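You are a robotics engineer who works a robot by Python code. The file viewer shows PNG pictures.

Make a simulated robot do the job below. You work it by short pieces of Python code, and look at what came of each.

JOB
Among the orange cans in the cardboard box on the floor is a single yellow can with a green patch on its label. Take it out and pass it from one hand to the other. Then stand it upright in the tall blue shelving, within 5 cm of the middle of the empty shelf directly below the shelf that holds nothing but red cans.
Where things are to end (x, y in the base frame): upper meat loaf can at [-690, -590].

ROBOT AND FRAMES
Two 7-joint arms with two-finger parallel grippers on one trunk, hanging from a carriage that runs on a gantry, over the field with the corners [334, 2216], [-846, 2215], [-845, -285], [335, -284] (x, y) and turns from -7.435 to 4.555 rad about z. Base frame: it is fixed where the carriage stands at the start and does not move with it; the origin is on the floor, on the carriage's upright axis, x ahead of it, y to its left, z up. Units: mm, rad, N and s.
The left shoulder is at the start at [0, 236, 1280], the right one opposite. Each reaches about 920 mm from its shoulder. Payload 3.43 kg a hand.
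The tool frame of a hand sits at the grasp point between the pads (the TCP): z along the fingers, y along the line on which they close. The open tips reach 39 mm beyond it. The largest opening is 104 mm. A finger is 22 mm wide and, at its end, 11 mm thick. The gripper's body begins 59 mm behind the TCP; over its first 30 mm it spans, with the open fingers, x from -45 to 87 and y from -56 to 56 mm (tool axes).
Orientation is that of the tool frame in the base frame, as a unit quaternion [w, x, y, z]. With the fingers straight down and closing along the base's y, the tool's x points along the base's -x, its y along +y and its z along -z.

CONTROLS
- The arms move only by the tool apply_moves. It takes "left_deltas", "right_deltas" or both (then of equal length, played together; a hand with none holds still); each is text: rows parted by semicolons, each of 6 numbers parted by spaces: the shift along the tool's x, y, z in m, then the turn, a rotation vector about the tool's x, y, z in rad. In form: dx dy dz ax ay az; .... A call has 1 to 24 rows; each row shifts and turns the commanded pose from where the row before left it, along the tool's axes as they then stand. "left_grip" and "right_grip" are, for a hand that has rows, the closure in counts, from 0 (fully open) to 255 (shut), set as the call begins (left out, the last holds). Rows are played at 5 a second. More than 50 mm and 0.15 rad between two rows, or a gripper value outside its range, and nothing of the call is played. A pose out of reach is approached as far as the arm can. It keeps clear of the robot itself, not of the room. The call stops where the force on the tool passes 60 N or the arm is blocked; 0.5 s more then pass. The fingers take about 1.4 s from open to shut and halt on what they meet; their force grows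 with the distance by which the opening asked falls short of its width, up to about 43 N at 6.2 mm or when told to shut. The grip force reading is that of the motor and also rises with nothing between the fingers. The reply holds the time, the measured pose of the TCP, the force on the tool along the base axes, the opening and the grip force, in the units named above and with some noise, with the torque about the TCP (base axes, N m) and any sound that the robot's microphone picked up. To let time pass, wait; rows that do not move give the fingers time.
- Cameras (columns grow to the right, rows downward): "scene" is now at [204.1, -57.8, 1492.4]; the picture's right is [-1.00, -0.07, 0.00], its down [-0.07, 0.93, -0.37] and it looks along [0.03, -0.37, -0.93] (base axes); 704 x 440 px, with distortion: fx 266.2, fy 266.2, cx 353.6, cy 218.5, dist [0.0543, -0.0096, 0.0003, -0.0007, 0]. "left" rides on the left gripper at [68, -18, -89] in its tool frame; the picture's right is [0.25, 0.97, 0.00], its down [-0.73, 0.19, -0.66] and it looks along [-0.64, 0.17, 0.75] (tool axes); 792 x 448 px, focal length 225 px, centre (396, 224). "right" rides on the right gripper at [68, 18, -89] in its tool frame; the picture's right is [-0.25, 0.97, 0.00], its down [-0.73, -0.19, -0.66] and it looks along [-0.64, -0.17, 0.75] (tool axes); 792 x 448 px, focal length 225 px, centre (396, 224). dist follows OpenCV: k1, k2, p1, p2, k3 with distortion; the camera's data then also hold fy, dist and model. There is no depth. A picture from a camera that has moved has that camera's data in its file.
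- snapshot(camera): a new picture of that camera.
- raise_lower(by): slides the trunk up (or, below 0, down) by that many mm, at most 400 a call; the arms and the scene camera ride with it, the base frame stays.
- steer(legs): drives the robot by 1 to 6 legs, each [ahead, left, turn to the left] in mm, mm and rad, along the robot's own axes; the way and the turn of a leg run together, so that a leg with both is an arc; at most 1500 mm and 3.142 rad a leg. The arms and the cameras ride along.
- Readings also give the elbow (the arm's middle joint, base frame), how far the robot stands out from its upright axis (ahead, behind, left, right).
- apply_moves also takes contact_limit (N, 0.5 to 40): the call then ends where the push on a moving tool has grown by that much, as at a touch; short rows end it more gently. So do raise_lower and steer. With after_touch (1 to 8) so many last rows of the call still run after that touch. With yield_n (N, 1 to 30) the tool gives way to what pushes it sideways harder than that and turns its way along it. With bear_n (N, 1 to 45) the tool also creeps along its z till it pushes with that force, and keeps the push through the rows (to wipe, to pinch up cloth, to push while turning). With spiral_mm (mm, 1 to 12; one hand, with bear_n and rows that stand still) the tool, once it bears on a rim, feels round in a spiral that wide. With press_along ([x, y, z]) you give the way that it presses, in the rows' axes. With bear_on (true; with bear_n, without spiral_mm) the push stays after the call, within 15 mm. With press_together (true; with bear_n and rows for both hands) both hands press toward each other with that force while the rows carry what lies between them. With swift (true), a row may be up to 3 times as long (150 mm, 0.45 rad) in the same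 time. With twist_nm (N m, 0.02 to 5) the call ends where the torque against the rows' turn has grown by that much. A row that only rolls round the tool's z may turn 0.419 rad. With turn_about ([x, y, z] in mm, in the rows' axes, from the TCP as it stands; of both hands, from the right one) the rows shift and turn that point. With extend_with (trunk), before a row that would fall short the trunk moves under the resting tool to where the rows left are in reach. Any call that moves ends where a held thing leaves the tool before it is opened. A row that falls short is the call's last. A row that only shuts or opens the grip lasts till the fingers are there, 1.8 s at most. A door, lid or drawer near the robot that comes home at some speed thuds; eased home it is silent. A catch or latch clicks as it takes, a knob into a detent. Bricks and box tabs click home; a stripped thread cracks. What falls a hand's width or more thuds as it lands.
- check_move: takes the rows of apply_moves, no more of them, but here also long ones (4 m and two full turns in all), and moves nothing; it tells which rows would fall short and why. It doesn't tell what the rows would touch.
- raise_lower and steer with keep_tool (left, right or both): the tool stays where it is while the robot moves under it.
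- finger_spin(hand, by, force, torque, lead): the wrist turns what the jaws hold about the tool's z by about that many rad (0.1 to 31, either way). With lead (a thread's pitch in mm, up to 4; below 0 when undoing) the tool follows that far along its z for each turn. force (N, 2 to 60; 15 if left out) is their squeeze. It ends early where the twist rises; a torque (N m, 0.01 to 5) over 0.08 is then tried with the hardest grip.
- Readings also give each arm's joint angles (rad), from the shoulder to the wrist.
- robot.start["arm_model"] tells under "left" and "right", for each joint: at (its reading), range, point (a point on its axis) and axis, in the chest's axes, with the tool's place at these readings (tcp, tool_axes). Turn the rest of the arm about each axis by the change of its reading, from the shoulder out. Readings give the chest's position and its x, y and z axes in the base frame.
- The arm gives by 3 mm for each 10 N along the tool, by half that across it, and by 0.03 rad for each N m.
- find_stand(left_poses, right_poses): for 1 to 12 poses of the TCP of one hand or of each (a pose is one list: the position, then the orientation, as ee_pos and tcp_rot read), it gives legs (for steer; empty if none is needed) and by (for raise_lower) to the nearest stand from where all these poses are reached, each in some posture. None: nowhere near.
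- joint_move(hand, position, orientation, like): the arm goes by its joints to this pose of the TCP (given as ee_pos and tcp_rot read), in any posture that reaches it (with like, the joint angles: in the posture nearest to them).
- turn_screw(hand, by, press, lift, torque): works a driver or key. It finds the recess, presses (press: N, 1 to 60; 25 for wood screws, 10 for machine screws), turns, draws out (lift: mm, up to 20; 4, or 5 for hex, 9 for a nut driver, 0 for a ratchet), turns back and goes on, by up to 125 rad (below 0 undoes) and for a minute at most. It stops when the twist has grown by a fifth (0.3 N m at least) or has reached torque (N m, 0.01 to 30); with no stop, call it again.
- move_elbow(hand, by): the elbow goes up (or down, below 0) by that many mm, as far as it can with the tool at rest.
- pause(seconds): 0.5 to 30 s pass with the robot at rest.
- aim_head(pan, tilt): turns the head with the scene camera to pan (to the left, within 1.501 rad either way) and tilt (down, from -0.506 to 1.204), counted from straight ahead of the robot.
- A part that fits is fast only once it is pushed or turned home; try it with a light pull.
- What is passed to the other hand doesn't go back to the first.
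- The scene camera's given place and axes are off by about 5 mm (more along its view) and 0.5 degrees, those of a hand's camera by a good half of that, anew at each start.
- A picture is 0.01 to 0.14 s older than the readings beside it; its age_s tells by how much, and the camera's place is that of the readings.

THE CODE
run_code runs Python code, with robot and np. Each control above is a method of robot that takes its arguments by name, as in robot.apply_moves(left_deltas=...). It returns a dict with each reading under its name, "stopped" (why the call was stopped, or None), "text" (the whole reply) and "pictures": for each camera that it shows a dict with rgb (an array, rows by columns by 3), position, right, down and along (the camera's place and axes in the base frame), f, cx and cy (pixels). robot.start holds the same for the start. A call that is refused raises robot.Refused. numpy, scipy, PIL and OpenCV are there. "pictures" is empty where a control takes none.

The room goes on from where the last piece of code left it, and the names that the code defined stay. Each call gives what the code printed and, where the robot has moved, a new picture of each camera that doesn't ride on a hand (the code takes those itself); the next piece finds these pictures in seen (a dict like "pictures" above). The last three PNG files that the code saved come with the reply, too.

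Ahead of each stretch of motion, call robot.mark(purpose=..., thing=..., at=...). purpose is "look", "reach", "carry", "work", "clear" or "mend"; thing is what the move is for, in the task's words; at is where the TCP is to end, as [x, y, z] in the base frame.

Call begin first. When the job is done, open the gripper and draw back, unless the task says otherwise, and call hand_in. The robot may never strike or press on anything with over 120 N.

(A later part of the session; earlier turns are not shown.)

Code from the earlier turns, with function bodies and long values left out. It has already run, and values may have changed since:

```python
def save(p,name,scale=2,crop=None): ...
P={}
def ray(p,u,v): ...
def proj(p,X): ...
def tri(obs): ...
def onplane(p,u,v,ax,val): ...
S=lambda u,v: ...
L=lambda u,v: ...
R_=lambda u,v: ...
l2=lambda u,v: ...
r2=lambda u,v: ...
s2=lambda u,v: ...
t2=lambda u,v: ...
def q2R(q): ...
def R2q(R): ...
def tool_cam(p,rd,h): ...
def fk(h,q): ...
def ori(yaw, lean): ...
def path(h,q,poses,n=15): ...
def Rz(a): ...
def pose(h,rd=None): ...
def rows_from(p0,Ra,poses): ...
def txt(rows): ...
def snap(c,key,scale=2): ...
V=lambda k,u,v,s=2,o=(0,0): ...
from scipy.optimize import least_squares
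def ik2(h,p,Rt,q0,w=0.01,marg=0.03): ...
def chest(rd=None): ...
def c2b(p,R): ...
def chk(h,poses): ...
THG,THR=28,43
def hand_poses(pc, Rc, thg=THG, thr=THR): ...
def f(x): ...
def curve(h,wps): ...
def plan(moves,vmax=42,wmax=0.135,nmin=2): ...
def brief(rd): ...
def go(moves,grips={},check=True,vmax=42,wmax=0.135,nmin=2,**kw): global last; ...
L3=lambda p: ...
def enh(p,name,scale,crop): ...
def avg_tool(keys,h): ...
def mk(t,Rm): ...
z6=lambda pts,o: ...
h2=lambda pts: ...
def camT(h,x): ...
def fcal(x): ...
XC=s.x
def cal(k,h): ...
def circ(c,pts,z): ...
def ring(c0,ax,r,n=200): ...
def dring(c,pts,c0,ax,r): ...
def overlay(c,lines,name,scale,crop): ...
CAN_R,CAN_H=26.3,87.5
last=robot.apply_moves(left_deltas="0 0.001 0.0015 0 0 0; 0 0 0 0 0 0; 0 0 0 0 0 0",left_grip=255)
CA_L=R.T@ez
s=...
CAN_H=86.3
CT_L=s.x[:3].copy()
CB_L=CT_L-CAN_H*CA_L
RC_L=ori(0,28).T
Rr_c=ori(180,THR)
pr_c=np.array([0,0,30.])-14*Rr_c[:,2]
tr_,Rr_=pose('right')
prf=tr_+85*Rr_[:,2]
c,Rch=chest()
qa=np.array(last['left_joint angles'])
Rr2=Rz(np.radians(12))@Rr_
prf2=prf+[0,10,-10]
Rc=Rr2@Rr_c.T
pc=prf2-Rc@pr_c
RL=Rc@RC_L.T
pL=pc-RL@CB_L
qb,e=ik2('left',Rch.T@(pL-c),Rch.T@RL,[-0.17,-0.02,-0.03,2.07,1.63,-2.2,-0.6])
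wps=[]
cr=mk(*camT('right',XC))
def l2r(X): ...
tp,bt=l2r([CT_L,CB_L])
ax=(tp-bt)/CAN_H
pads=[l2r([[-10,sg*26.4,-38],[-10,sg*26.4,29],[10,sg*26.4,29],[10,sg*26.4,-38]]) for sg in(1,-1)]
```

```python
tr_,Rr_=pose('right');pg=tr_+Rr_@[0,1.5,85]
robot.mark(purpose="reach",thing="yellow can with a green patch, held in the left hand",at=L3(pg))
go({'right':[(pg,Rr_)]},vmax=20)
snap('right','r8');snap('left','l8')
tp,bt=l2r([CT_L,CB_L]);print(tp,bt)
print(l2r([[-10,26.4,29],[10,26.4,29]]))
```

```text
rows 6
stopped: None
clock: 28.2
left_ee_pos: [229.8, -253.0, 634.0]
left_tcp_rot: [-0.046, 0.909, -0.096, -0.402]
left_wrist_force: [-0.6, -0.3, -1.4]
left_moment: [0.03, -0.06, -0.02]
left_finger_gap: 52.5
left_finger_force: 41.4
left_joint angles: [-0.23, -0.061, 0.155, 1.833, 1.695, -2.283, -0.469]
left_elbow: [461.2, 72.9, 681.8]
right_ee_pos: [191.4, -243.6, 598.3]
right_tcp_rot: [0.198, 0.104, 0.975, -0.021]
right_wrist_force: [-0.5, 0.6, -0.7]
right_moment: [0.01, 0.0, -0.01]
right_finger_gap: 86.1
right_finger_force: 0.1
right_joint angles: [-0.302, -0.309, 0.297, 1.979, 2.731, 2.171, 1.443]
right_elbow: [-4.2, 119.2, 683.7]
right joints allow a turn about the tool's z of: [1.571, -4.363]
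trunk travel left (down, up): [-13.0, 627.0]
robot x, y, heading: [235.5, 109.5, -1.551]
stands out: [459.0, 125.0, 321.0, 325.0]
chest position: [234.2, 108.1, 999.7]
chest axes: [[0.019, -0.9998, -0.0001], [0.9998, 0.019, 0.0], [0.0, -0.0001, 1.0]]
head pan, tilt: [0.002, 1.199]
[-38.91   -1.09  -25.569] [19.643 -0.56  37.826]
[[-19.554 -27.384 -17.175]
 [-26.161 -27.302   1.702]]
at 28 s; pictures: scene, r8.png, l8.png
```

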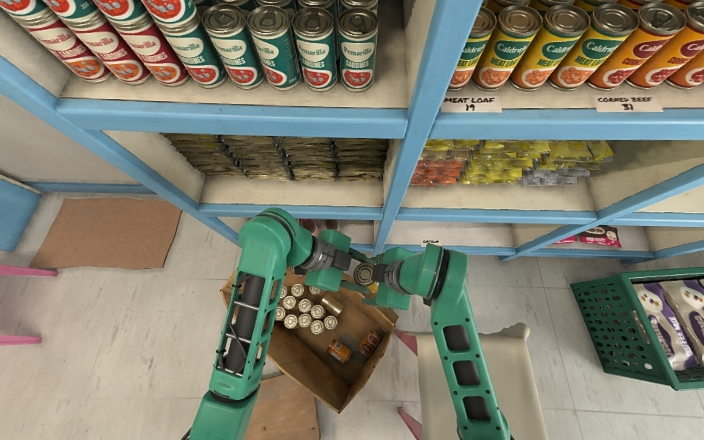

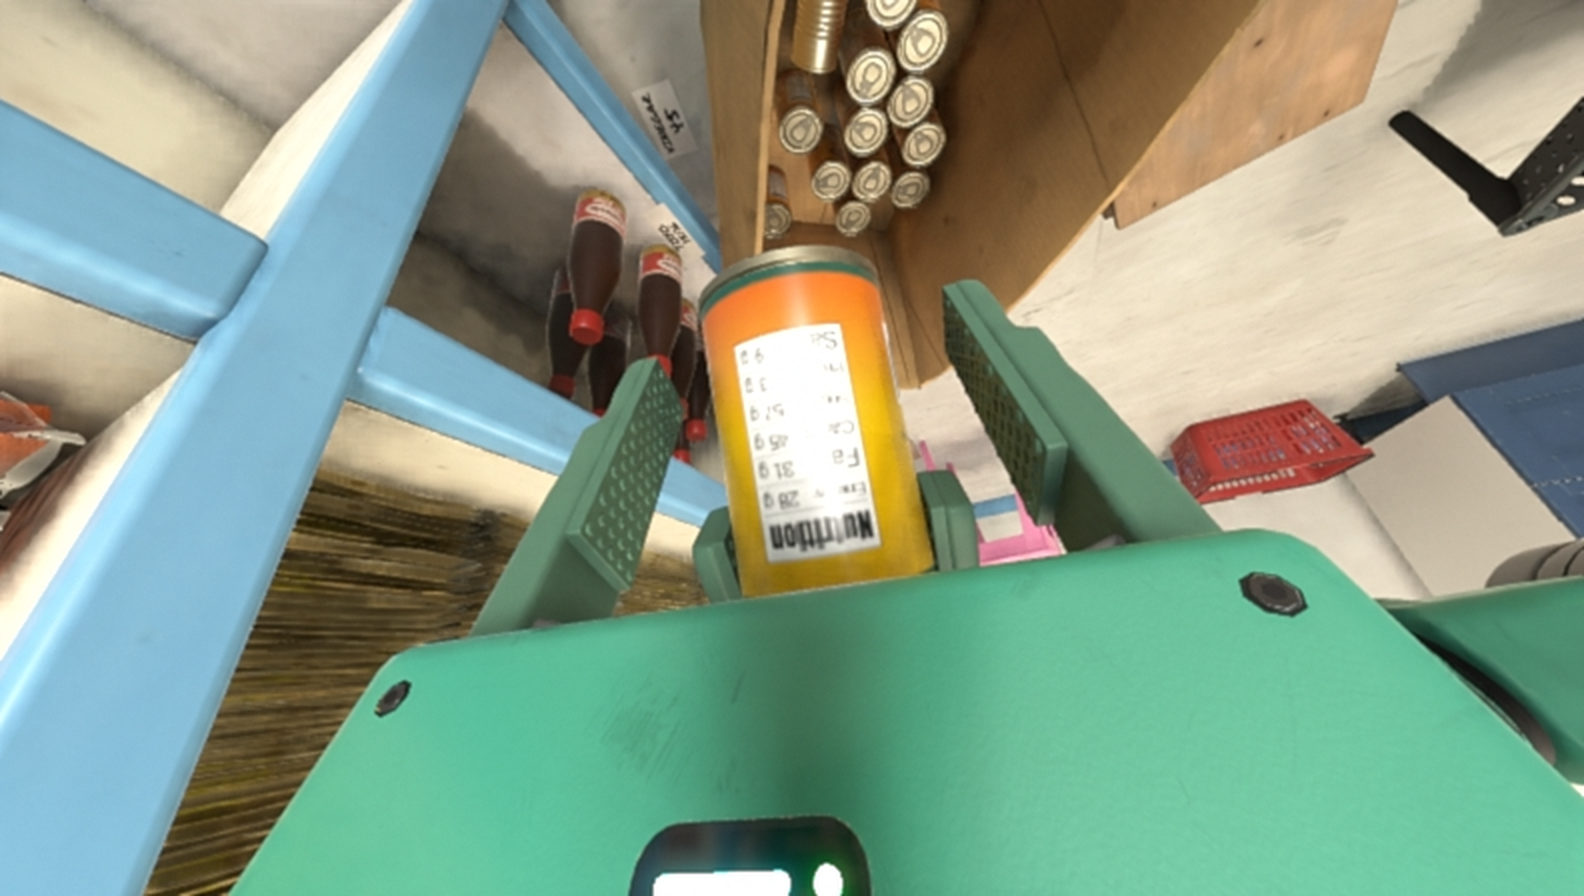

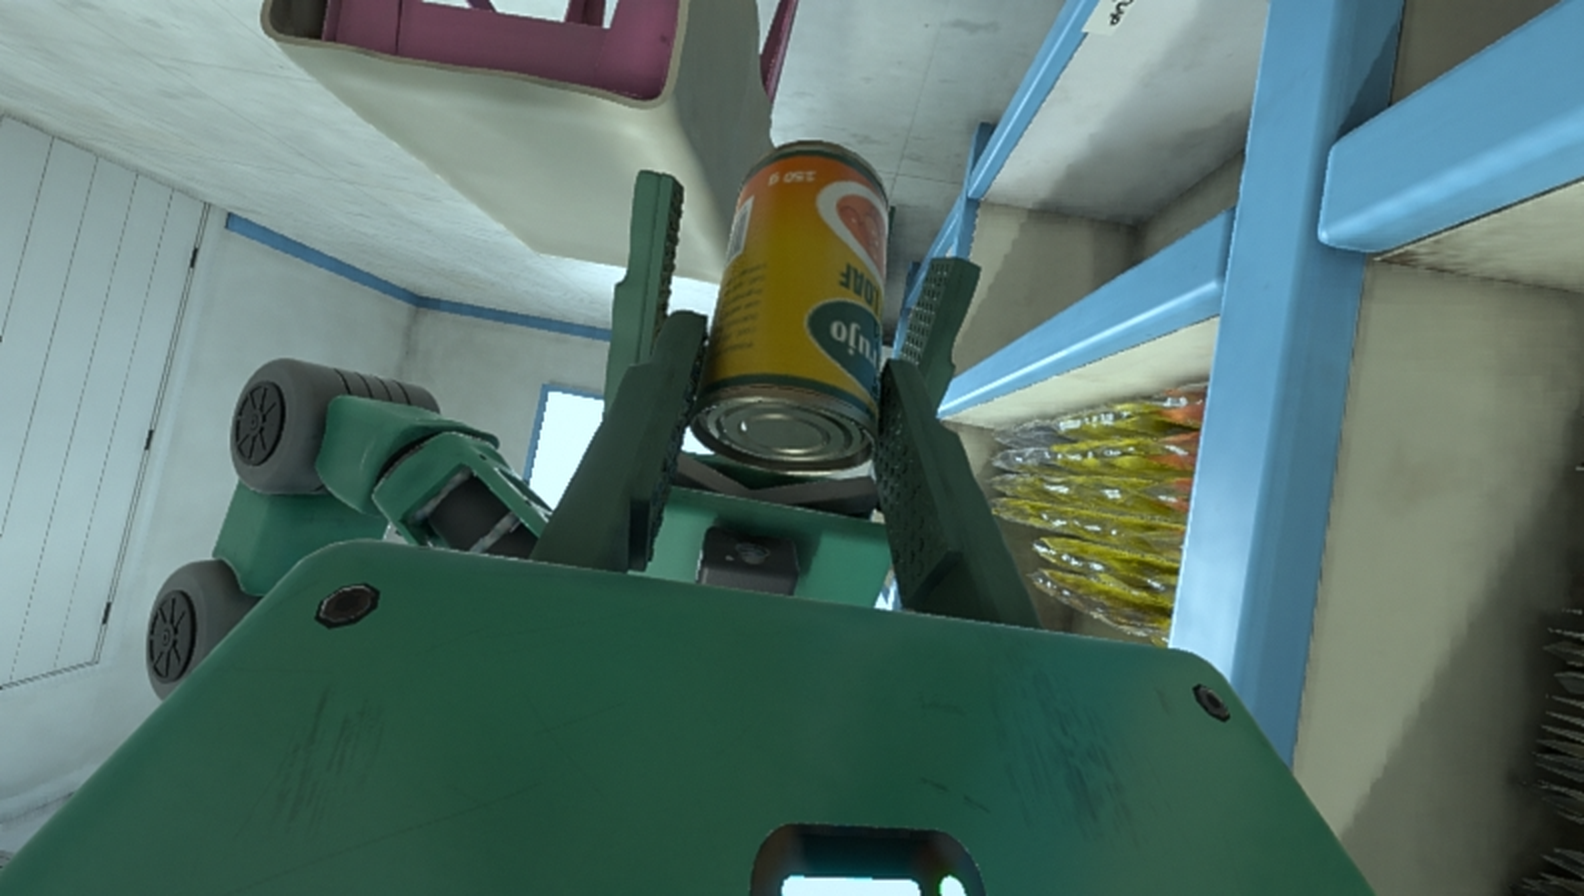

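```python
robot.mark(purpose="reach",thing="yellow can with a green patch, held in the left hand",at=L3(pg))
last=robot.apply_moves(right_deltas="0 -0.0005 0.001 0 0 0; 0 0 0 0 0 0; 0 0 0 0 0 0",right_grip=255);brief(last)
snap('right','r9');snap('left','l9')
```

```text
stopped: None
clock: 29.8
left_ee_pos: [229.8, -253.5, 634.2]
left_tcp_rot: [-0.044, 0.91, -0.095, -0.402]
left_wrist_force: [-0.8, -3.3, -1.4]
left_mean force: [-0.14, -1.11, -1.68]
left_moment: [-0.06, -0.04, 0.09]
left_finger_gap: 52.5
left_finger_force: 40.8
left_joint angles: [-0.23, -0.061, 0.155, 1.833, 1.691, -2.278, -0.473]
left_elbow: [461.2, 72.9, 681.8]
right_ee_pos: [190.2, -245.0, 595.4]
right_tcp_rot: [0.198, 0.103, 0.975, -0.02]
right_wrist_force: [0.2, 2.3, 0.4]
right_mean force: [0.21, 1.0, -0.1]
right_moment: [-0.03, -0.06, 0.01]
right_finger_gap: 52.7
right_finger_force: 41.2
right_joint angles: [-0.302, -0.307, 0.295, 1.976, 2.737, 2.164, 1.445]
right_elbow: [-2.8, 115.4, 681.9]
right joints allow a turn about the tool's z of: [1.571, -4.363]
trunk travel left (down, up): [-13.0, 627.0]
robot x, y, heading: [235.5, 109.5, -1.551]
stands out: [459.0, 125.0, 321.0, 325.0]
chest position: [234.2, 108.1, 999.7]
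chest axes: [[0.019, -0.9998, -0.0001], [0.9998, 0.019, 0.0], [0.0, -0.0001, 1.0]]
head pan, tilt: [0.002, 1.199]
at 30 s; pictures: scene, r9.png, l9.png
```

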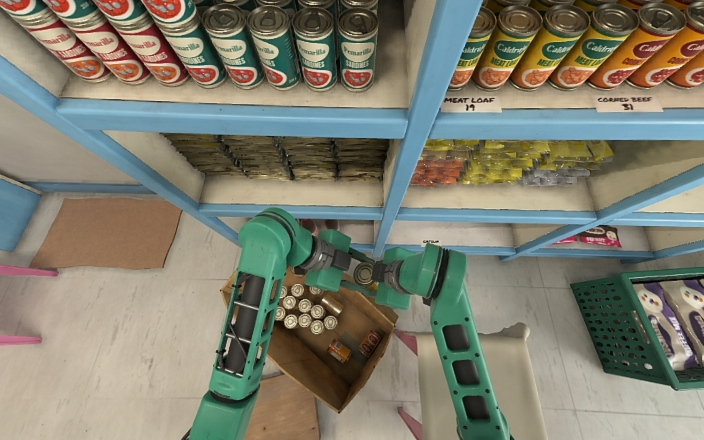

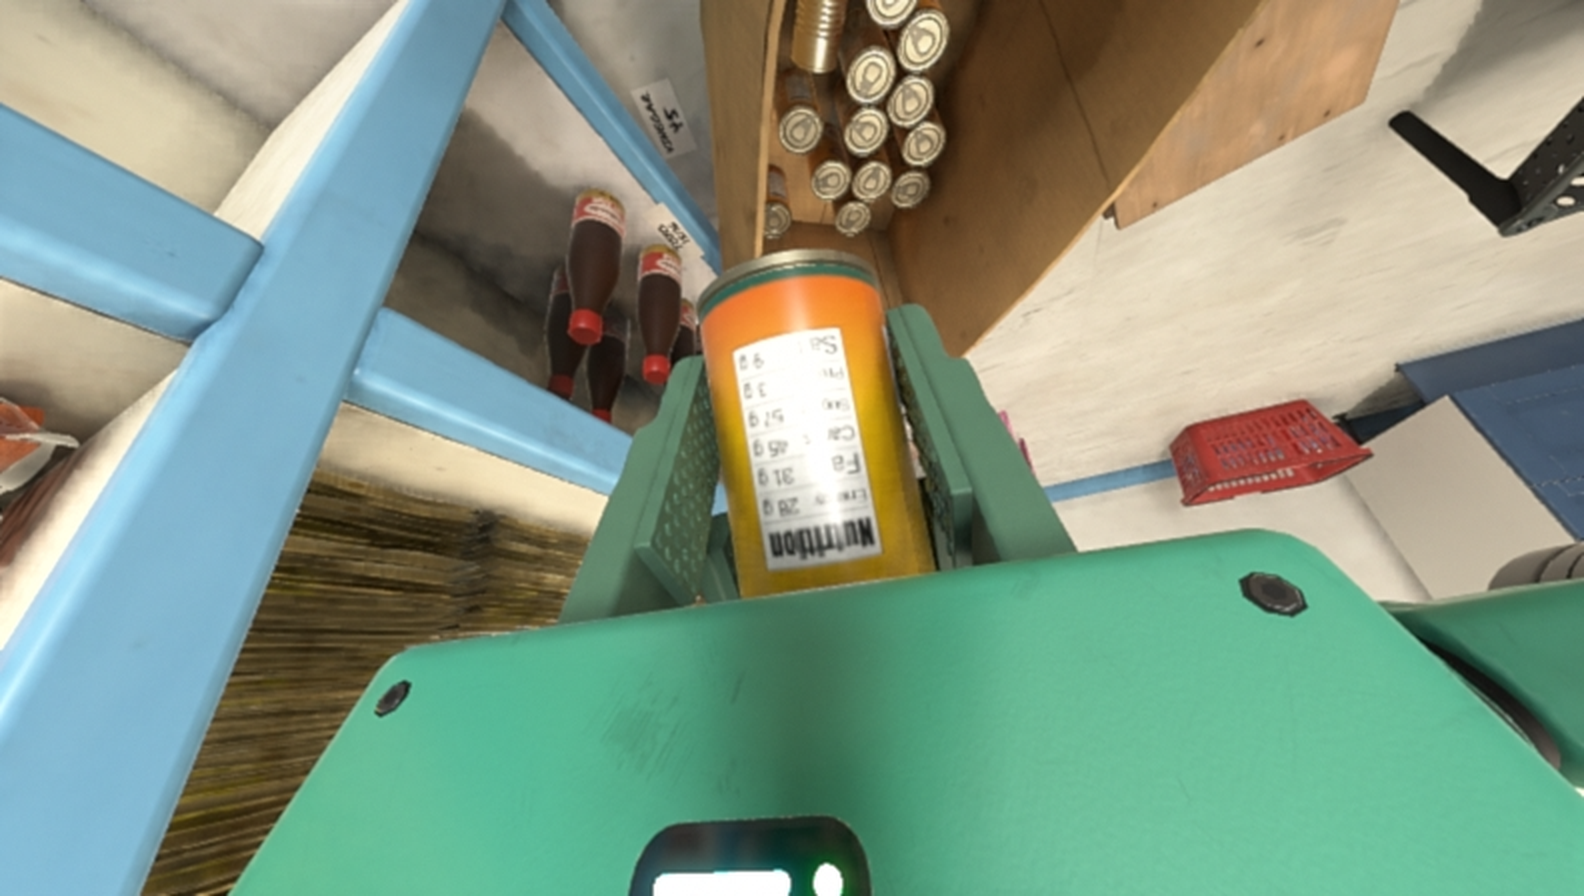

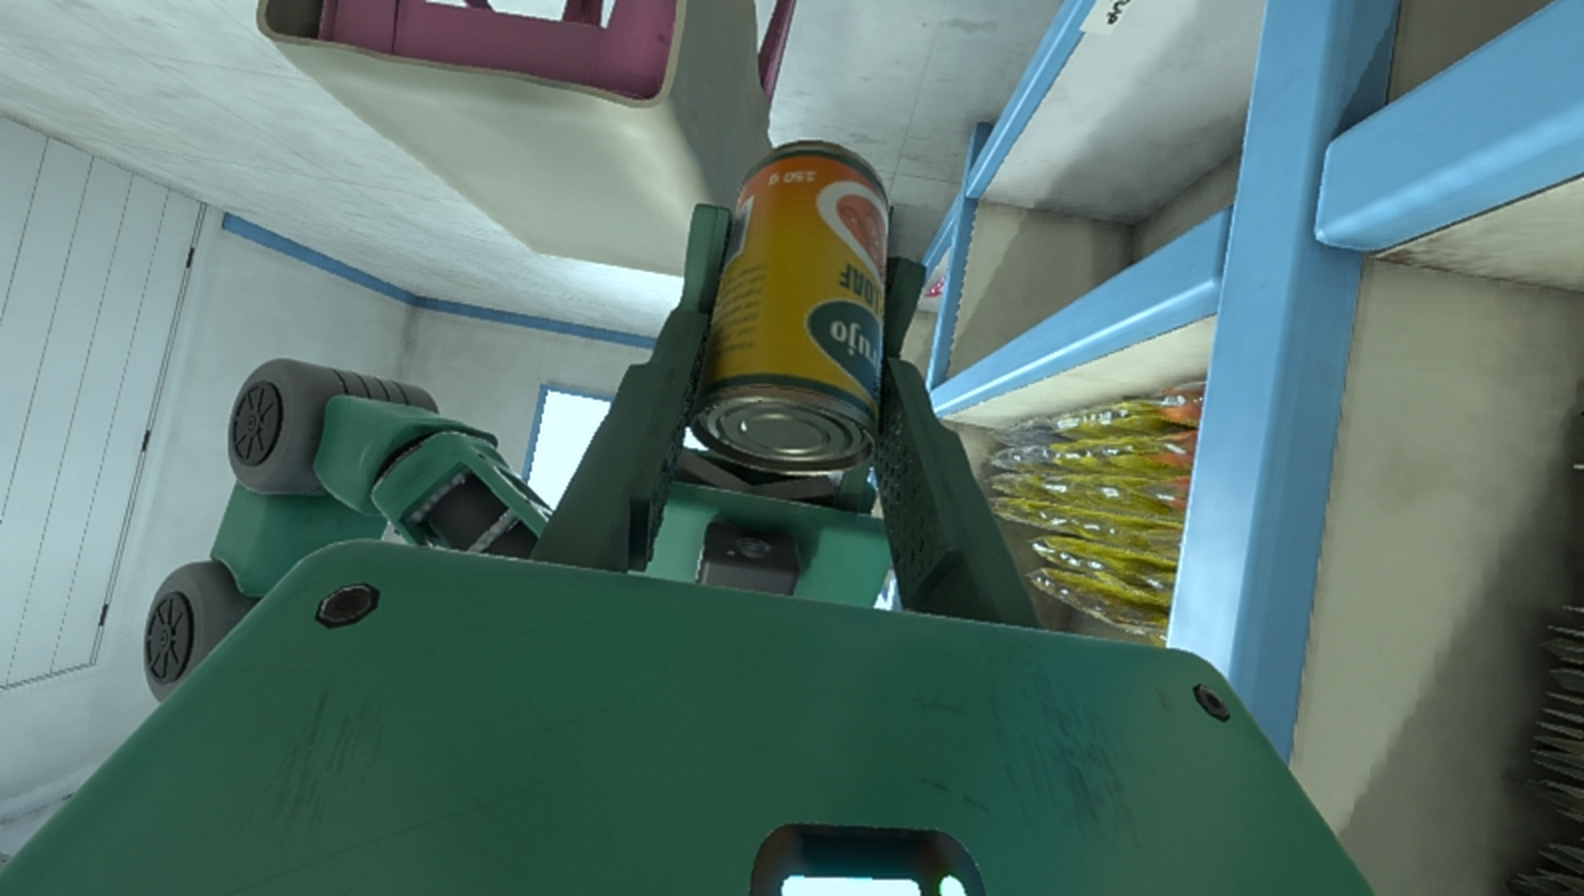

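```python
tp9,bt9=l2r([CT_L,CB_L]);print(tp9,bt9)
tl_,Rl_=pose('left')
prest,Rrest=c2b([270,150,-370],ori(-85,35))
robot.mark(purpose="clear",thing="yellow can with a green patch",at=L3(prest))
last=robot.apply_moves(left_deltas="0 0 0 0 0 0",left_grip=60)
print(last['stopped'],last['left_finger_gap'],last['right_finger_gap'],last['right_finger_force'])
if last['left_finger_gap']>70 and last['right_finger_gap']>50:
    go({'left':[(tl_-60*Rl_[:,2],Rl_),(prest,Rrest)]},vmax=35)
snap('right','r10');snap('left','l10')
```

```text
[-41.011   0.005 -28.033] [17.462  0.147 35.437]
None 79.6 52.7 41.2
rows 9
stopped: None
clock: 33.4
left_ee_pos: [391.0, -159.7, 628.0]
left_tcp_rot: [0.017, 0.952, 0.052, -0.3]
left_wrist_force: [-0.7, -0.9, 0.7]
left_moment: [0.0, 0.01, 0.05]
left_finger_gap: 79.6
left_finger_force: 0.1
left_joint angles: [0.141, -0.532, 0.192, 2.299, 1.611, -2.466, -0.421]
left_elbow: [454.3, 211.8, 695.4]
right_ee_pos: [190.7, -245.8, 596.0]
right_tcp_rot: [0.198, 0.103, 0.975, -0.021]
right_wrist_force: [0.5, 0.0, -0.1]
right_moment: [-0.01, 0.06, 0.02]
right_finger_gap: 52.7
right_finger_force: 40.5
right_joint angles: [-0.302, -0.305, 0.295, 1.974, 2.735, 2.166, 1.445]
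right_elbow: [-2.8, 115.4, 681.9]
left joints allow a turn about the tool's z of: [2.618, -3.665]
trunk travel left (down, up): [-13.0, 627.0]
robot x, y, heading: [235.5, 109.5, -1.551]
stands out: [407.0, 171.0, 334.0, 325.0]
chest position: [234.2, 107.7, 999.7]
chest axes: [[0.019, -0.9998, 0.0002], [0.9998, 0.019, 0.0], [0.0, 0.0002, 1.0]]
head pan, tilt: [0.002, 1.199]
at 33 s; pictures: scene, r10.png, l10.png
```

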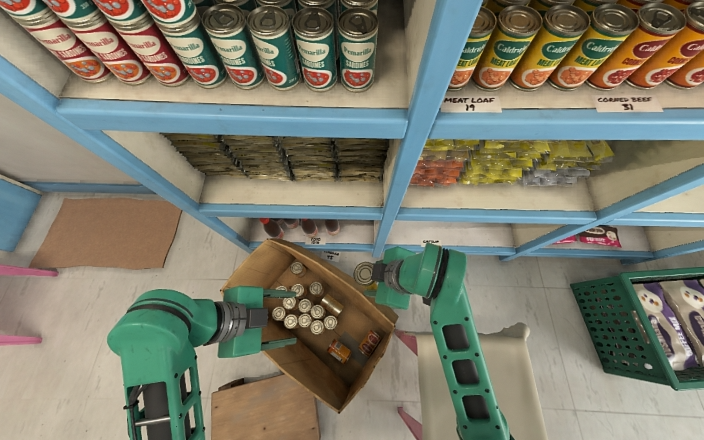

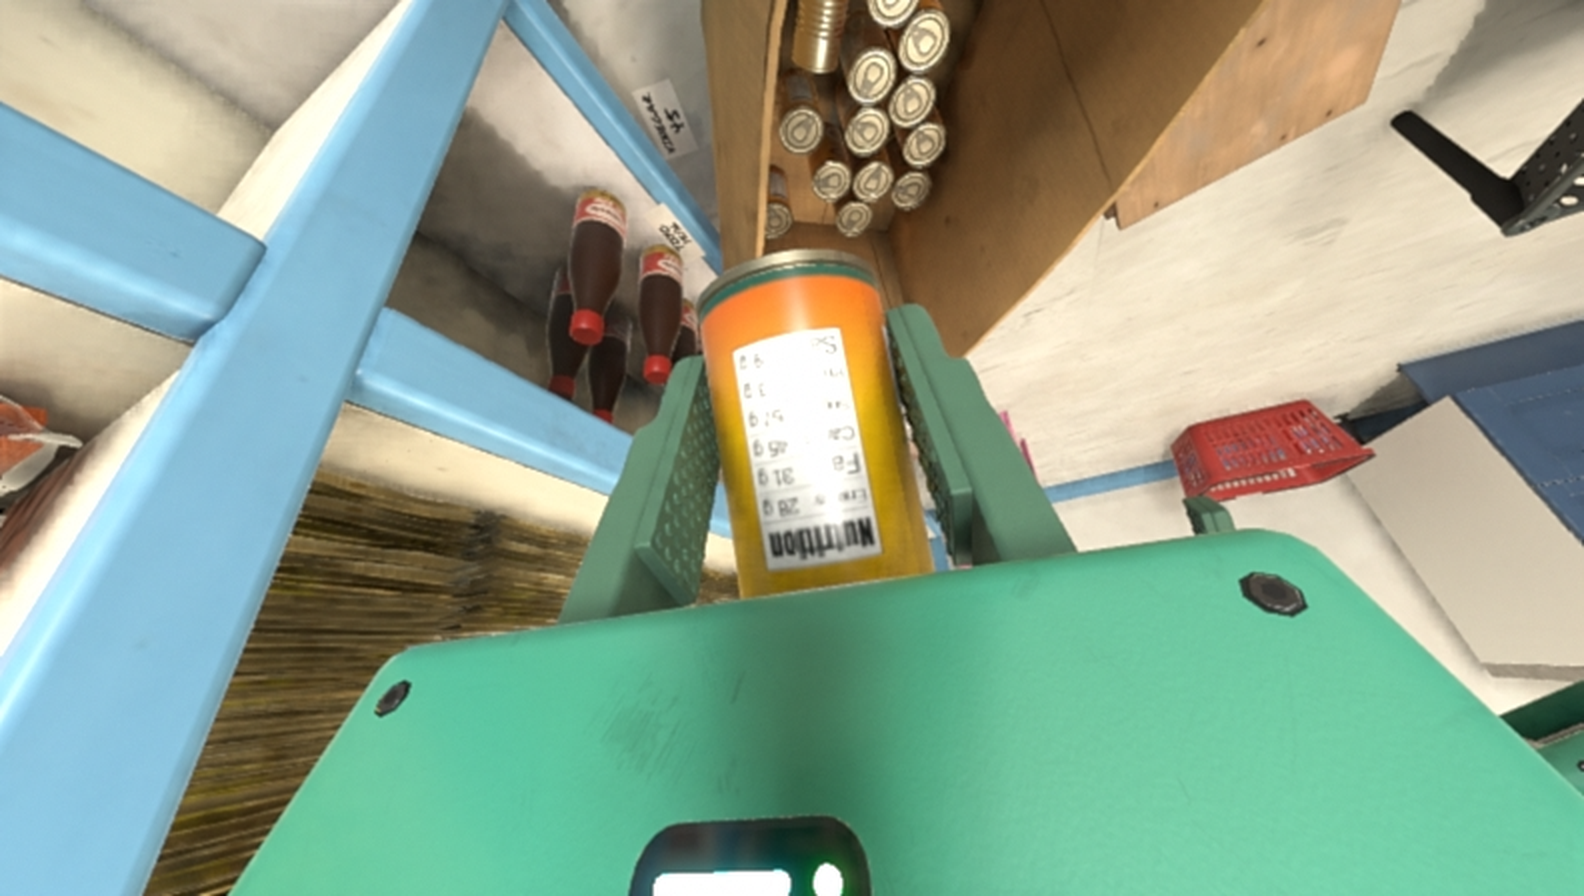

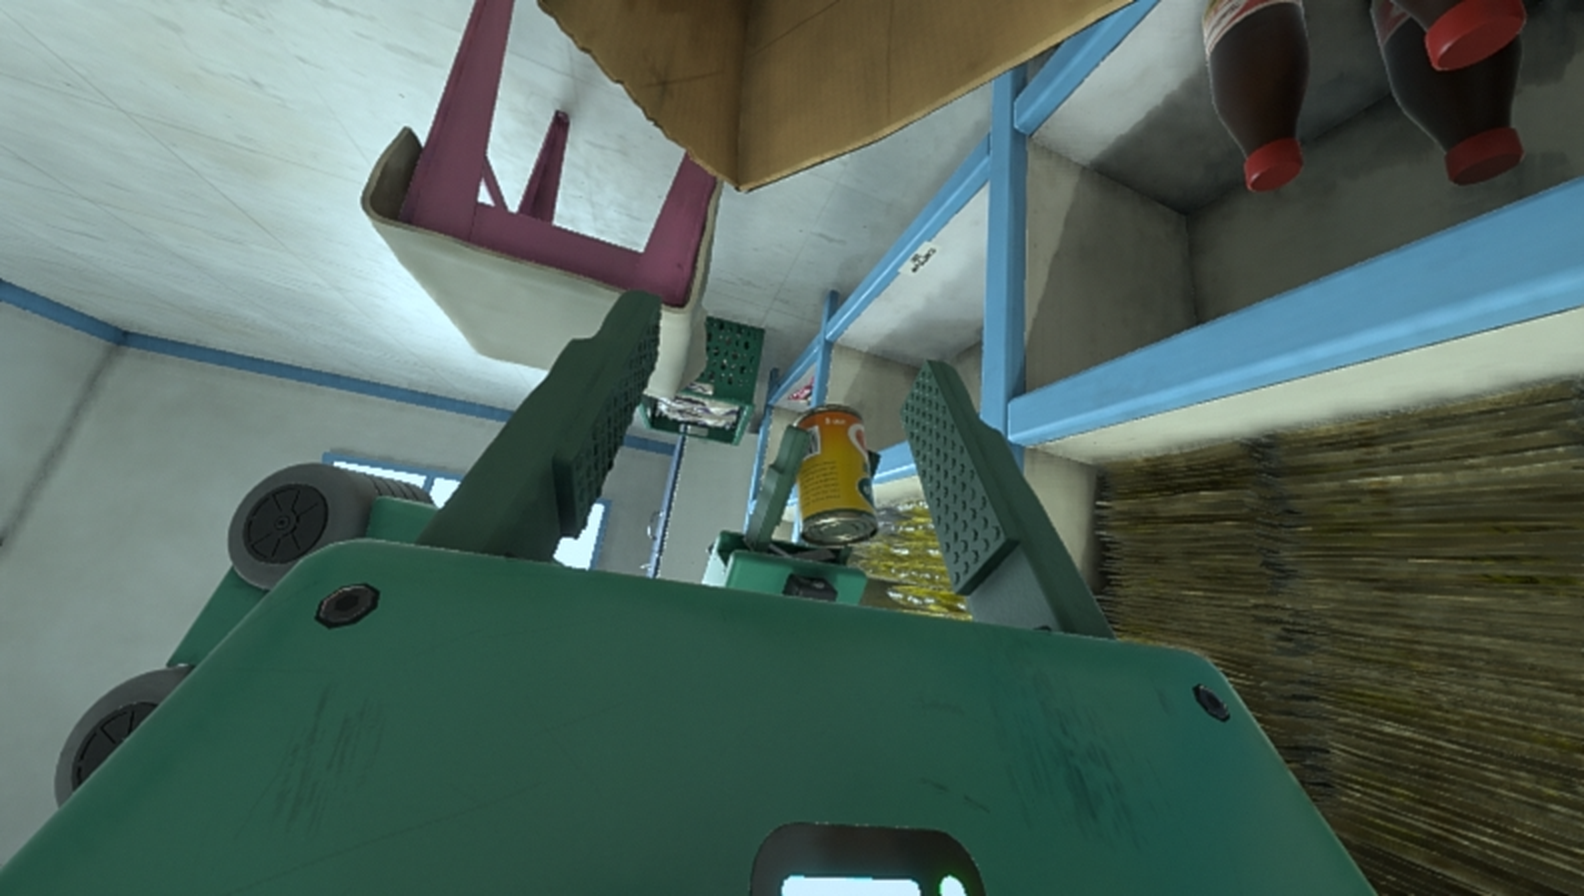

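```python
robot.mark(purpose="carry",thing="yellow can with a green patch",at=L3(pose('right')[0]+[-765,-35,0]))
last=robot.steer(legs=[[20,-765,0]]);brief(last)
if not last['stopped']:
    robot.mark(purpose="look",thing="empty shelf below the red cans",at=L3(pose('right')[0]))
    snap('scene','s4a')
    last=robot.aim_head(pan=-0.25,tilt=0.45)
    snap('scene','s4');snap('left','l11')
    print({k:v for k,v in P['s4'].items() if k not in('rgb','rd')})
```

```text
stopped: None
clock: 37.9
left_ee_pos: [-371.0, -195.4, 627.9]
left_tcp_rot: [0.019, 0.953, 0.056, -0.299]
left_wrist_force: [-0.4, 0.2, -0.2]
left_moment: [-0.03, 0.02, -0.02]
left_finger_gap: 79.6
left_finger_force: 0.1
left_joint angles: [0.14, -0.532, 0.194, 2.297, 1.613, -2.468, -0.419]
left_elbow: [-307.9, 176.1, 695.3]
right_ee_pos: [-570.3, -282.5, 595.6]
right_tcp_rot: [0.198, 0.101, 0.975, -0.019]
right_wrist_force: [-0.3, -0.1, -0.7]
right_moment: [0.01, 0.03, 0.02]
right_finger_gap: 52.7
right_finger_force: 40.5
right_joint angles: [-0.302, -0.305, 0.295, 1.974, 2.735, 2.166, 1.445]
right_elbow: [-766.3, 76.5, 682.2]
trunk travel left (down, up): [-14.0, 626.0]
robot x, y, heading: [-529.1, 71.5, -1.544]
stands out: [407.0, 171.0, 333.0, 325.0]
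chest position: [-528.9, 72.5, 999.8]
chest axes: [[0.0251, -0.9997, -0.0001], [0.9997, 0.0251, -0.0005], [0.0005, -0.0001, 1.0]]
head pan, tilt: [0.002, 1.199]
{'position': array([-543.9, -221. , 1272. ]), 'right': array([-0.975,  0.224,  0.   ]), 'down': array([ 0.098,  0.425, -0.9  ]), 'along': array([-0.201, -0.877, -0.436]), 'f': 266.2, 'cx': 353.6, 'cy': 218.5, 'fy': 266.2, 'dist': array([ 0.054, -0.01 ,  0.   , -0.001,  0.   ]), 'model': 'radial', 'age_s': 0.014}
at 39 s; pictures: scene, s4a.png, s4.png, l11.png
```

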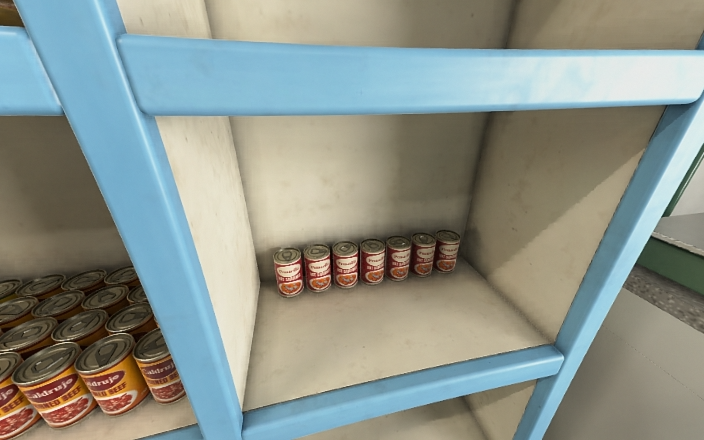

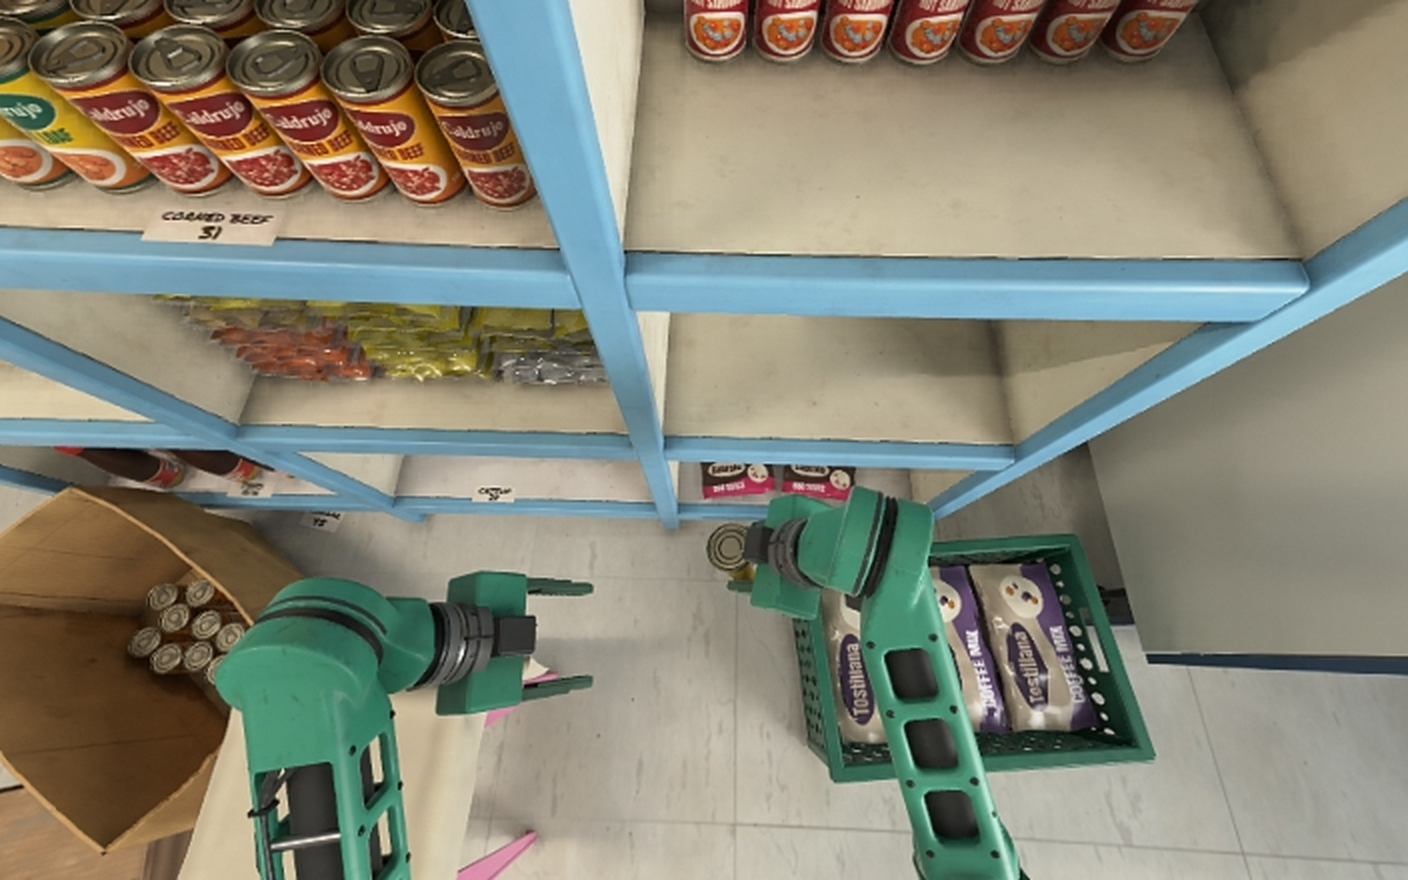

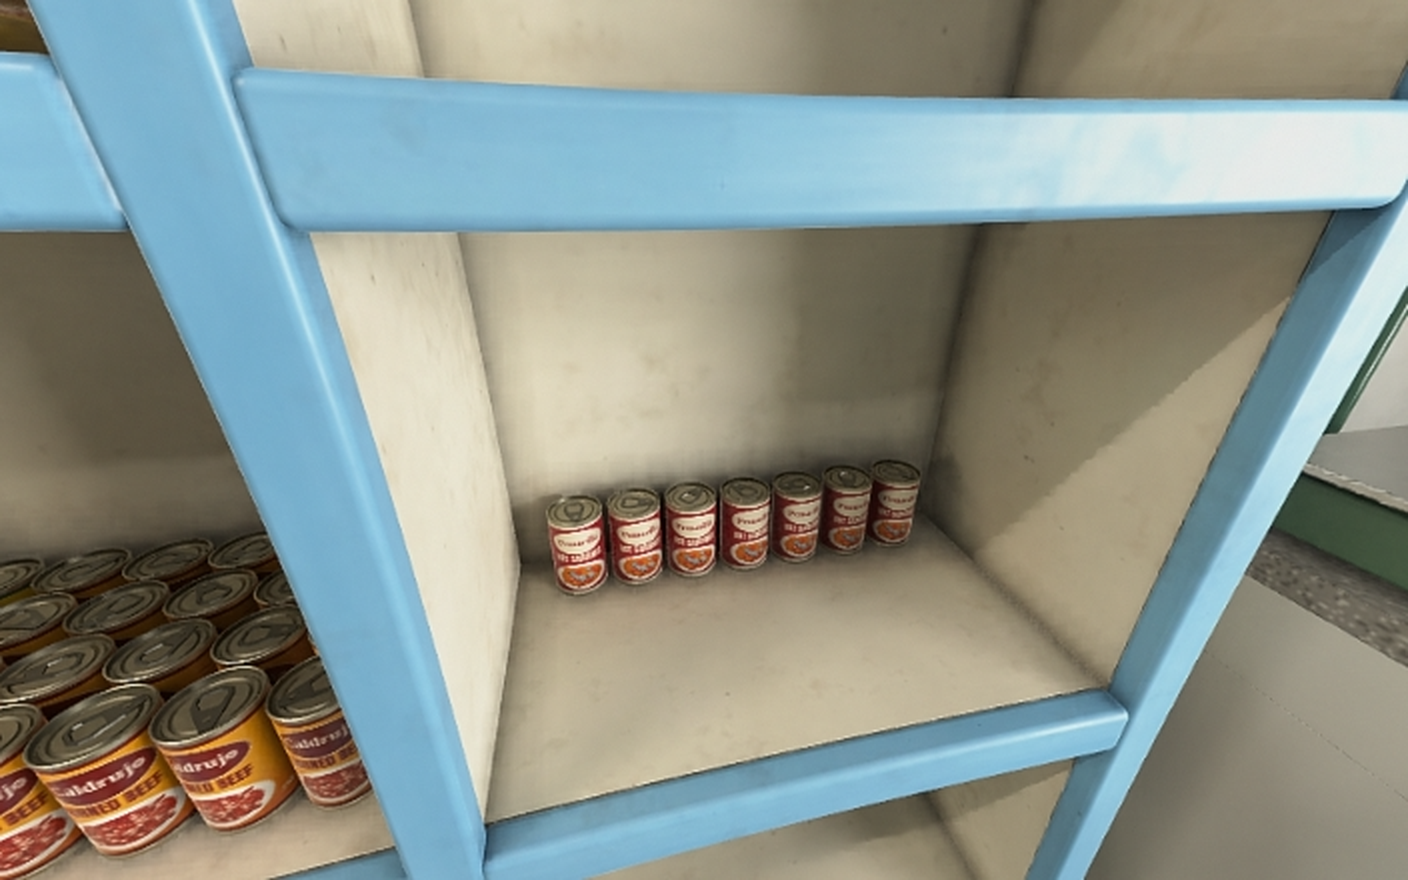

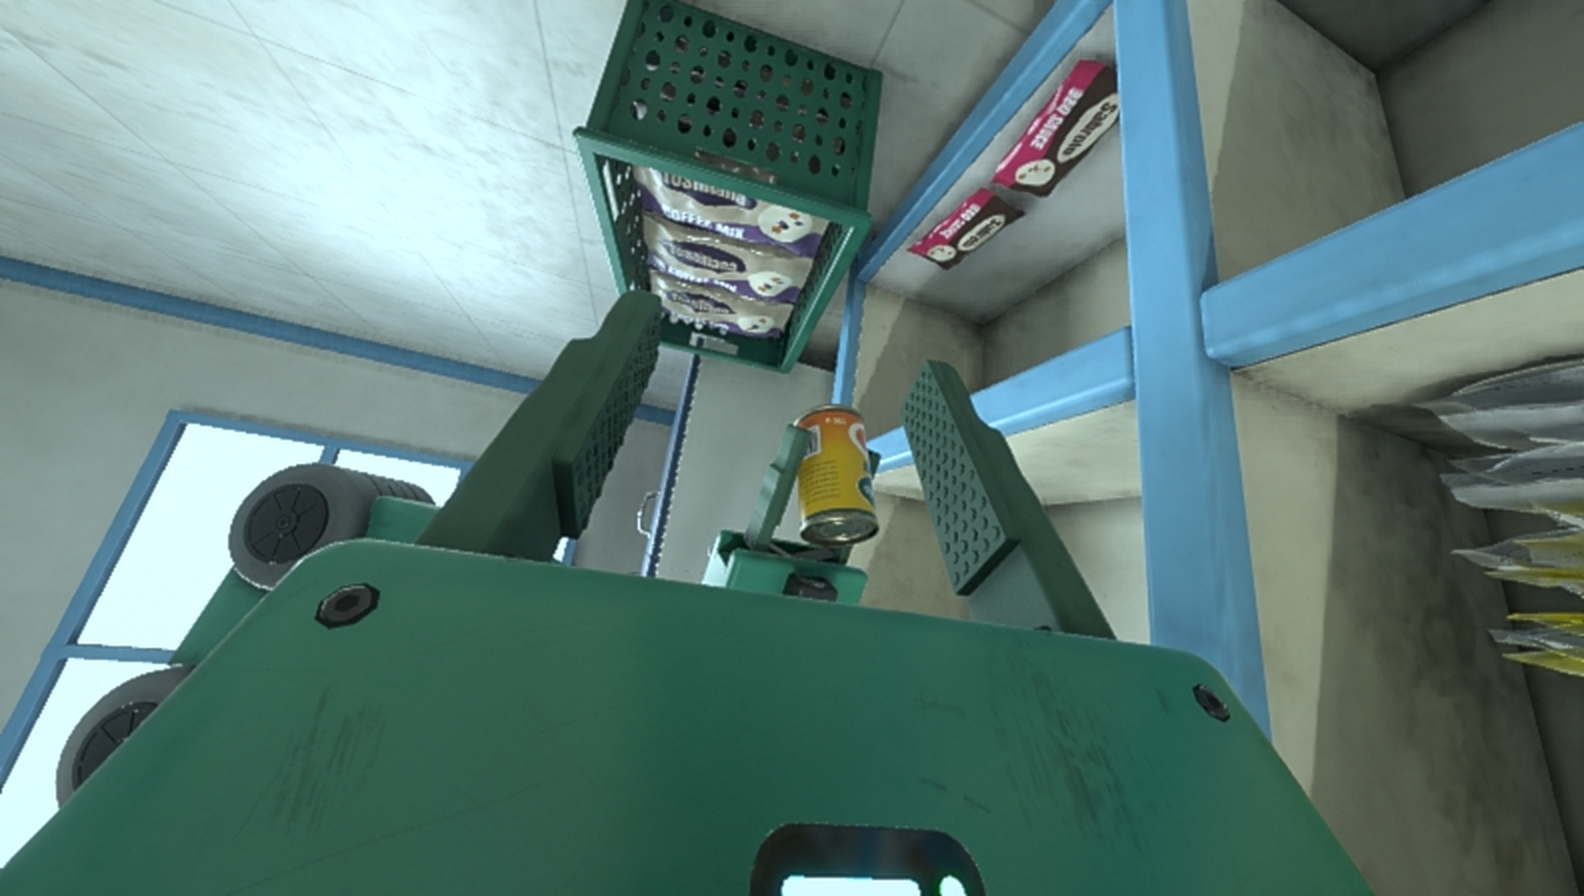

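```python
P['c11']=cal('l11','left');P['c10']=cal('l10','left');P['cr1']=cal('r1','right')
# rail/board joints
print('bay2 right, rail back edge',tri([V('c11',1231,369),V('s4a',627,433),V('s3',1060,483)]))
print('bay3 far, rail back edge',tri([V('s4a',1013,445),V('cr1',278,583),V('s3',1362,490)]))
print('bay3 far back corner', [onplane(*V('c11',1025,505),2,z) for z in (510,520,530)],[onplane(*V('c11',1025,505),0,x) for x in (-930,-945)])
print('upper far rail back edge',tri([V('s4a',1300,260),V('s4',1106,689),V('s2',944,508)]))
print('upper near rail back edge',tri([V('s4a',624,252),V('s4',486,822)]))
for z in (885,895):
    print(z,[onplane(*V('s4',u,v),2,z).round() for u,v in ((486,822),(1106,689),(521,566),(918,512))])
for y in (-432,-440):
    print('upper rail low edge',[onplane(*V('s4a',u,v),1,y).round() for u,v in ((631,310),(950,319),(1258,322))])
    print('target rail front top',[onplane(*V('s4a',u,v),1,y).round() for u,v in ((665,449),(1014,458))], [onplane(*V('c11',u,v),1,y).round() for u,v in ((1130,375),(1000,425),(1212,340),(1560,232))])
# can in right tool: stereo fit from r9 and l9
rd=P['r9']['rd'];t9,R9=pose('right',rd)
cl9=cal('l9','left');cl9=dict(cl9,position=R9.T@(cl9['position']-t9),right=R9.T@cl9['right'],down=R9.T@cl9['down'],along=R9.T@cl9['along'])
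rim9=h2([(691,424),(708,448),(756,467),(811,473),(856,464),(876,440),(856,414),(806,397),(756,393),(711,402)])
bot9=h2([(746,173),(770,150),(808,140),(850,149),(880,176)])
botr=h2([(699,298),(722,273),(760,256),(810,249),(850,254),(875,270)])
sider=h2([(738,592),(724,490),(933,570),(915,470)])
def dside(c,pts,b,ax):
    out=[]
    for u,v in pts:
        o,d=ray(c,u,v);n=np.cross(d,ax);n/=np.linalg.norm(n);out.append(abs(n@(b-o))-25.9)
    return np.array(out)
def fc(a):
    ax=np.array([-np.sin(a[3]),0,-np.cos(a[3])]);b=a[:3];off=a[5:8]
    return np.r_[dring(cl9,rim9,b+off+ax*a[4],ax,CAN_R),dring(cl9,bot9,b+off,ax,CAN_R),dring(cr,botr,b,ax,CAN_R),dside(cr,sider,b,ax),off/1.0]
s=least_squares(fc,np.r_[bt9,np.radians(42),86.3,0,0,0]);print(s.x,np.degrees(s.x[3]),np.std(s.fun))
CB_R=s.x[:3].copy();TH=np.degrees(s.x[3])
```

```text
bay2 right, rail back edge (array([-406.709, -451.101,  524.497]), array([3.787, 6.036, 2.615]))
bay3 far, rail back edge (array([-929.913, -454.439,  520.8  ]), array([2.292, 4.534, 4.203]))
bay3 far back corner [array([-836.193, -737.573,  510.   ]), array([-798.381, -699.547,  520.   ]), array([-760.568, -661.521,  530.   ])] [array([-930.   , -831.91 ,  485.191]), array([-945.   , -846.995,  481.224])]
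upper far rail back edge (array([-921.681, -447.657,  897.894]), array([1.685, 2.647, 4.3  ]))
upper near rail back edge (array([-449.138, -467.837,  878.018]), array([0.847, 0.847]))
885 [array([-450., -464.,  885.]), array([-938., -458.,  885.]), array([-449., -727.,  885.]), array([-937., -723.,  885.])]
895 [array([-452., -457.,  895.]), array([-928., -452.,  895.]), array([-452., -714.,  895.]), array([-926., -710.,  895.])]
upper rail low edge [array([-455., -432.,  853.]), array([-707., -432.,  850.]), array([-935., -432.,  850.])]
target rail front top [array([-458., -432.,  531.]), array([-924., -432.,  531.])] [array([-451., -432.,  515.]), array([-560., -432.,  519.]), array([-407., -432.,  511.]), array([-310., -432.,  517.])]
upper rail low edge [array([-453., -440.,  842.]), array([-713., -440.,  838.]), array([-949., -440.,  838.])]
target rail front top [array([-456., -440.,  509.]), array([-938., -440.,  509.])] [array([-456., -440.,  510.]), array([-568., -440.,  515.]), array([-411., -440.,  507.]), array([-311., -440.,  513.])]
[16.687 -0.196 36.053  0.748 85.994  0.521  0.169 -0.437] 42.854471957381804 0.6443789770813245
at 39 s; pictures: none, as the robot has not moved
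```

```python
CB_R[1]=0
def tcp_for(b,yaw):
    R=ori(yaw,TH);return np.array(b,float)-R@CB_R,R
YW=-86.5
W1=tcp_for([-712,-385,555],YW);W2=tcp_for([-690,-590,540],YW);W3=tcp_for([-690,-590,510],YW)
c,Rch=chest()
for W in (W1,W2,W3):
    print(W[0],ik2('right',Rch.T@(W[0]-c),Rch.T@W[1],[0,.1,0,1.8,2.7,1.2,2.8]))
tx=chk('right',[W1,W2,W3]);print(tx)
if 'every row' in tx:
    robot.mark(purpose="carry",thing="yellow can with a green patch",at=L3(W1[0]))
    go({'right':[W1]},vmax=35,wmax=0.12)
    snap('right','r12');snap('left','l12')
```

```text
[-712.75  -372.735  592.78 ] (array([-0.119, -0.341, -0.018,  2.208,  2.715,  1.3  ,  2.868]), np.float64(9.319822782388284e-06))
[-690.75  -577.735  577.78 ] (array([-0.104,  0.309, -0.056,  1.513,  2.758,  1.198,  2.89 ]), np.float64(7.346512137296523e-06))
[-690.75  -577.735  547.78 ] (array([-0.104,  0.318, -0.085,  1.457,  2.785,  1.105,  2.925]), np.float64(9.531525991218003e-06))
right hand would fall short: row 1 (row 1: joint 5 at its end (1 is at the shoulder); short by 99.0 mm and 0.785 rad; another posture of the arm reaches the last pose; with extend_with the robot looks for a place from which the rows are in reach)
at 39 s; pictures: scene
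```

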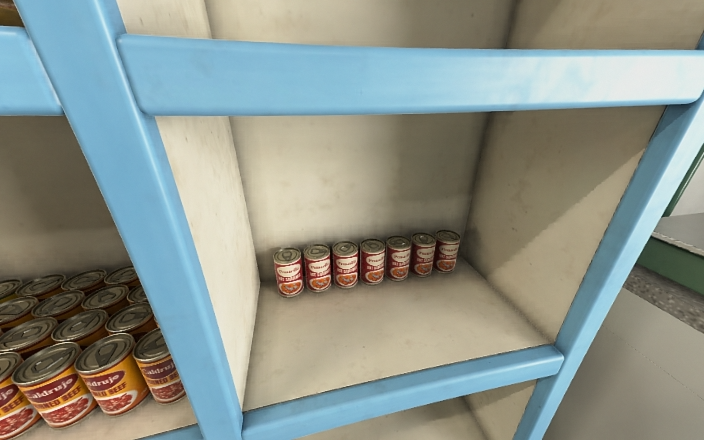

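```python
YW=-86.3
W1=tcp_for([-712,-385,552],YW);W2=tcp_for([-690,-590,540],YW);W3=tcp_for([-690,-590,510],YW)
qa=np.array(last['right_joint angles']);qb,e=ik2('right',Rch.T@(W1[0]-c),Rch.T@W1[1],np.r_[qa[:4],2.7,1.3,2.85]);print(qb,e)
wps=[]
for u in (0.2,0.4,0.6,0.8):
    tt,RR,pts,_=fk('right',qa+(qb-qa)*u);tt=c+Rch@tt;RR=Rch@RR;wps.append((tt,RR));print(tt+RR@CB_R,c+Rch@pts[5])
tx=chk('right',wps+[W1,W2,W3]);print(tx)
ymin=min((w[0]+w[1]@CB_R)[1] for w in wps)
if 'every row' in tx and ymin>-392:
    robot.mark(purpose="carry",thing="yellow can with a green patch",at=L3(W1[0]))
    go({'right':wps+[W1]},vmax=35,wmax=0.12)
    snap('right','r12');snap('left','l12')
```

```text
[-0.117 -0.483  0.239  2.063  2.731  1.264  2.876] 4.714679702492476e-06
[-601.335 -305.778  544.617] [-667.104 -259.086  782.424]
[-630.849 -328.631  539.09 ] [-681.814 -252.395  772.859]
[-659.413 -349.649  538.535] [-695.95  -244.814  763.773]
[-686.606 -368.555  542.877] [-709.453 -236.395  755.172]
every row is in reach
rows 14
stopped: None
clock: 42.6
left_ee_pos: [-370.4, -195.4, 627.0]
left_tcp_rot: [0.019, 0.953, 0.056, -0.299]
left_wrist_force: [-0.4, -0.7, 0.1]
left_moment: [0.0, 0.04, 0.04]
left_finger_gap: 79.6
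left_finger_force: 0.1
left_joint angles: [0.14, -0.532, 0.194, 2.297, 1.613, -2.468, -0.419]
left_elbow: [-307.9, 176.1, 695.3]
right_ee_pos: [-712.4, -373.6, 589.4]
right_tcp_rot: [0.267, 0.637, 0.678, -0.25]
right_wrist_force: [-0.4, -0.1, 0.2]
right_moment: [-0.02, 0.01, -0.01]
right_finger_gap: 52.7
right_finger_force: 40.6
right_joint angles: [-0.115, -0.426, 0.138, 2.115, 2.73, 1.271, 2.873]
right_elbow: [-776.7, 140.7, 687.7]
right joints allow a turn about the tool's z of: [0.0, -5.76]
trunk travel left (down, up): [-14.0, 626.0]
robot x, y, heading: [-529.2, 71.5, -1.544]
stands out: [470.0, 171.0, 334.0, 314.0]
chest position: [-528.4, 72.5, 999.8]
chest axes: [[0.0251, -0.9997, -0.0001], [0.9997, 0.0251, 0.0], [0.0, -0.0001, 1.0]]
head pan, tilt: [-0.251, 0.452]
at 43 s; pictures: scene, r12.png, l12.png
```

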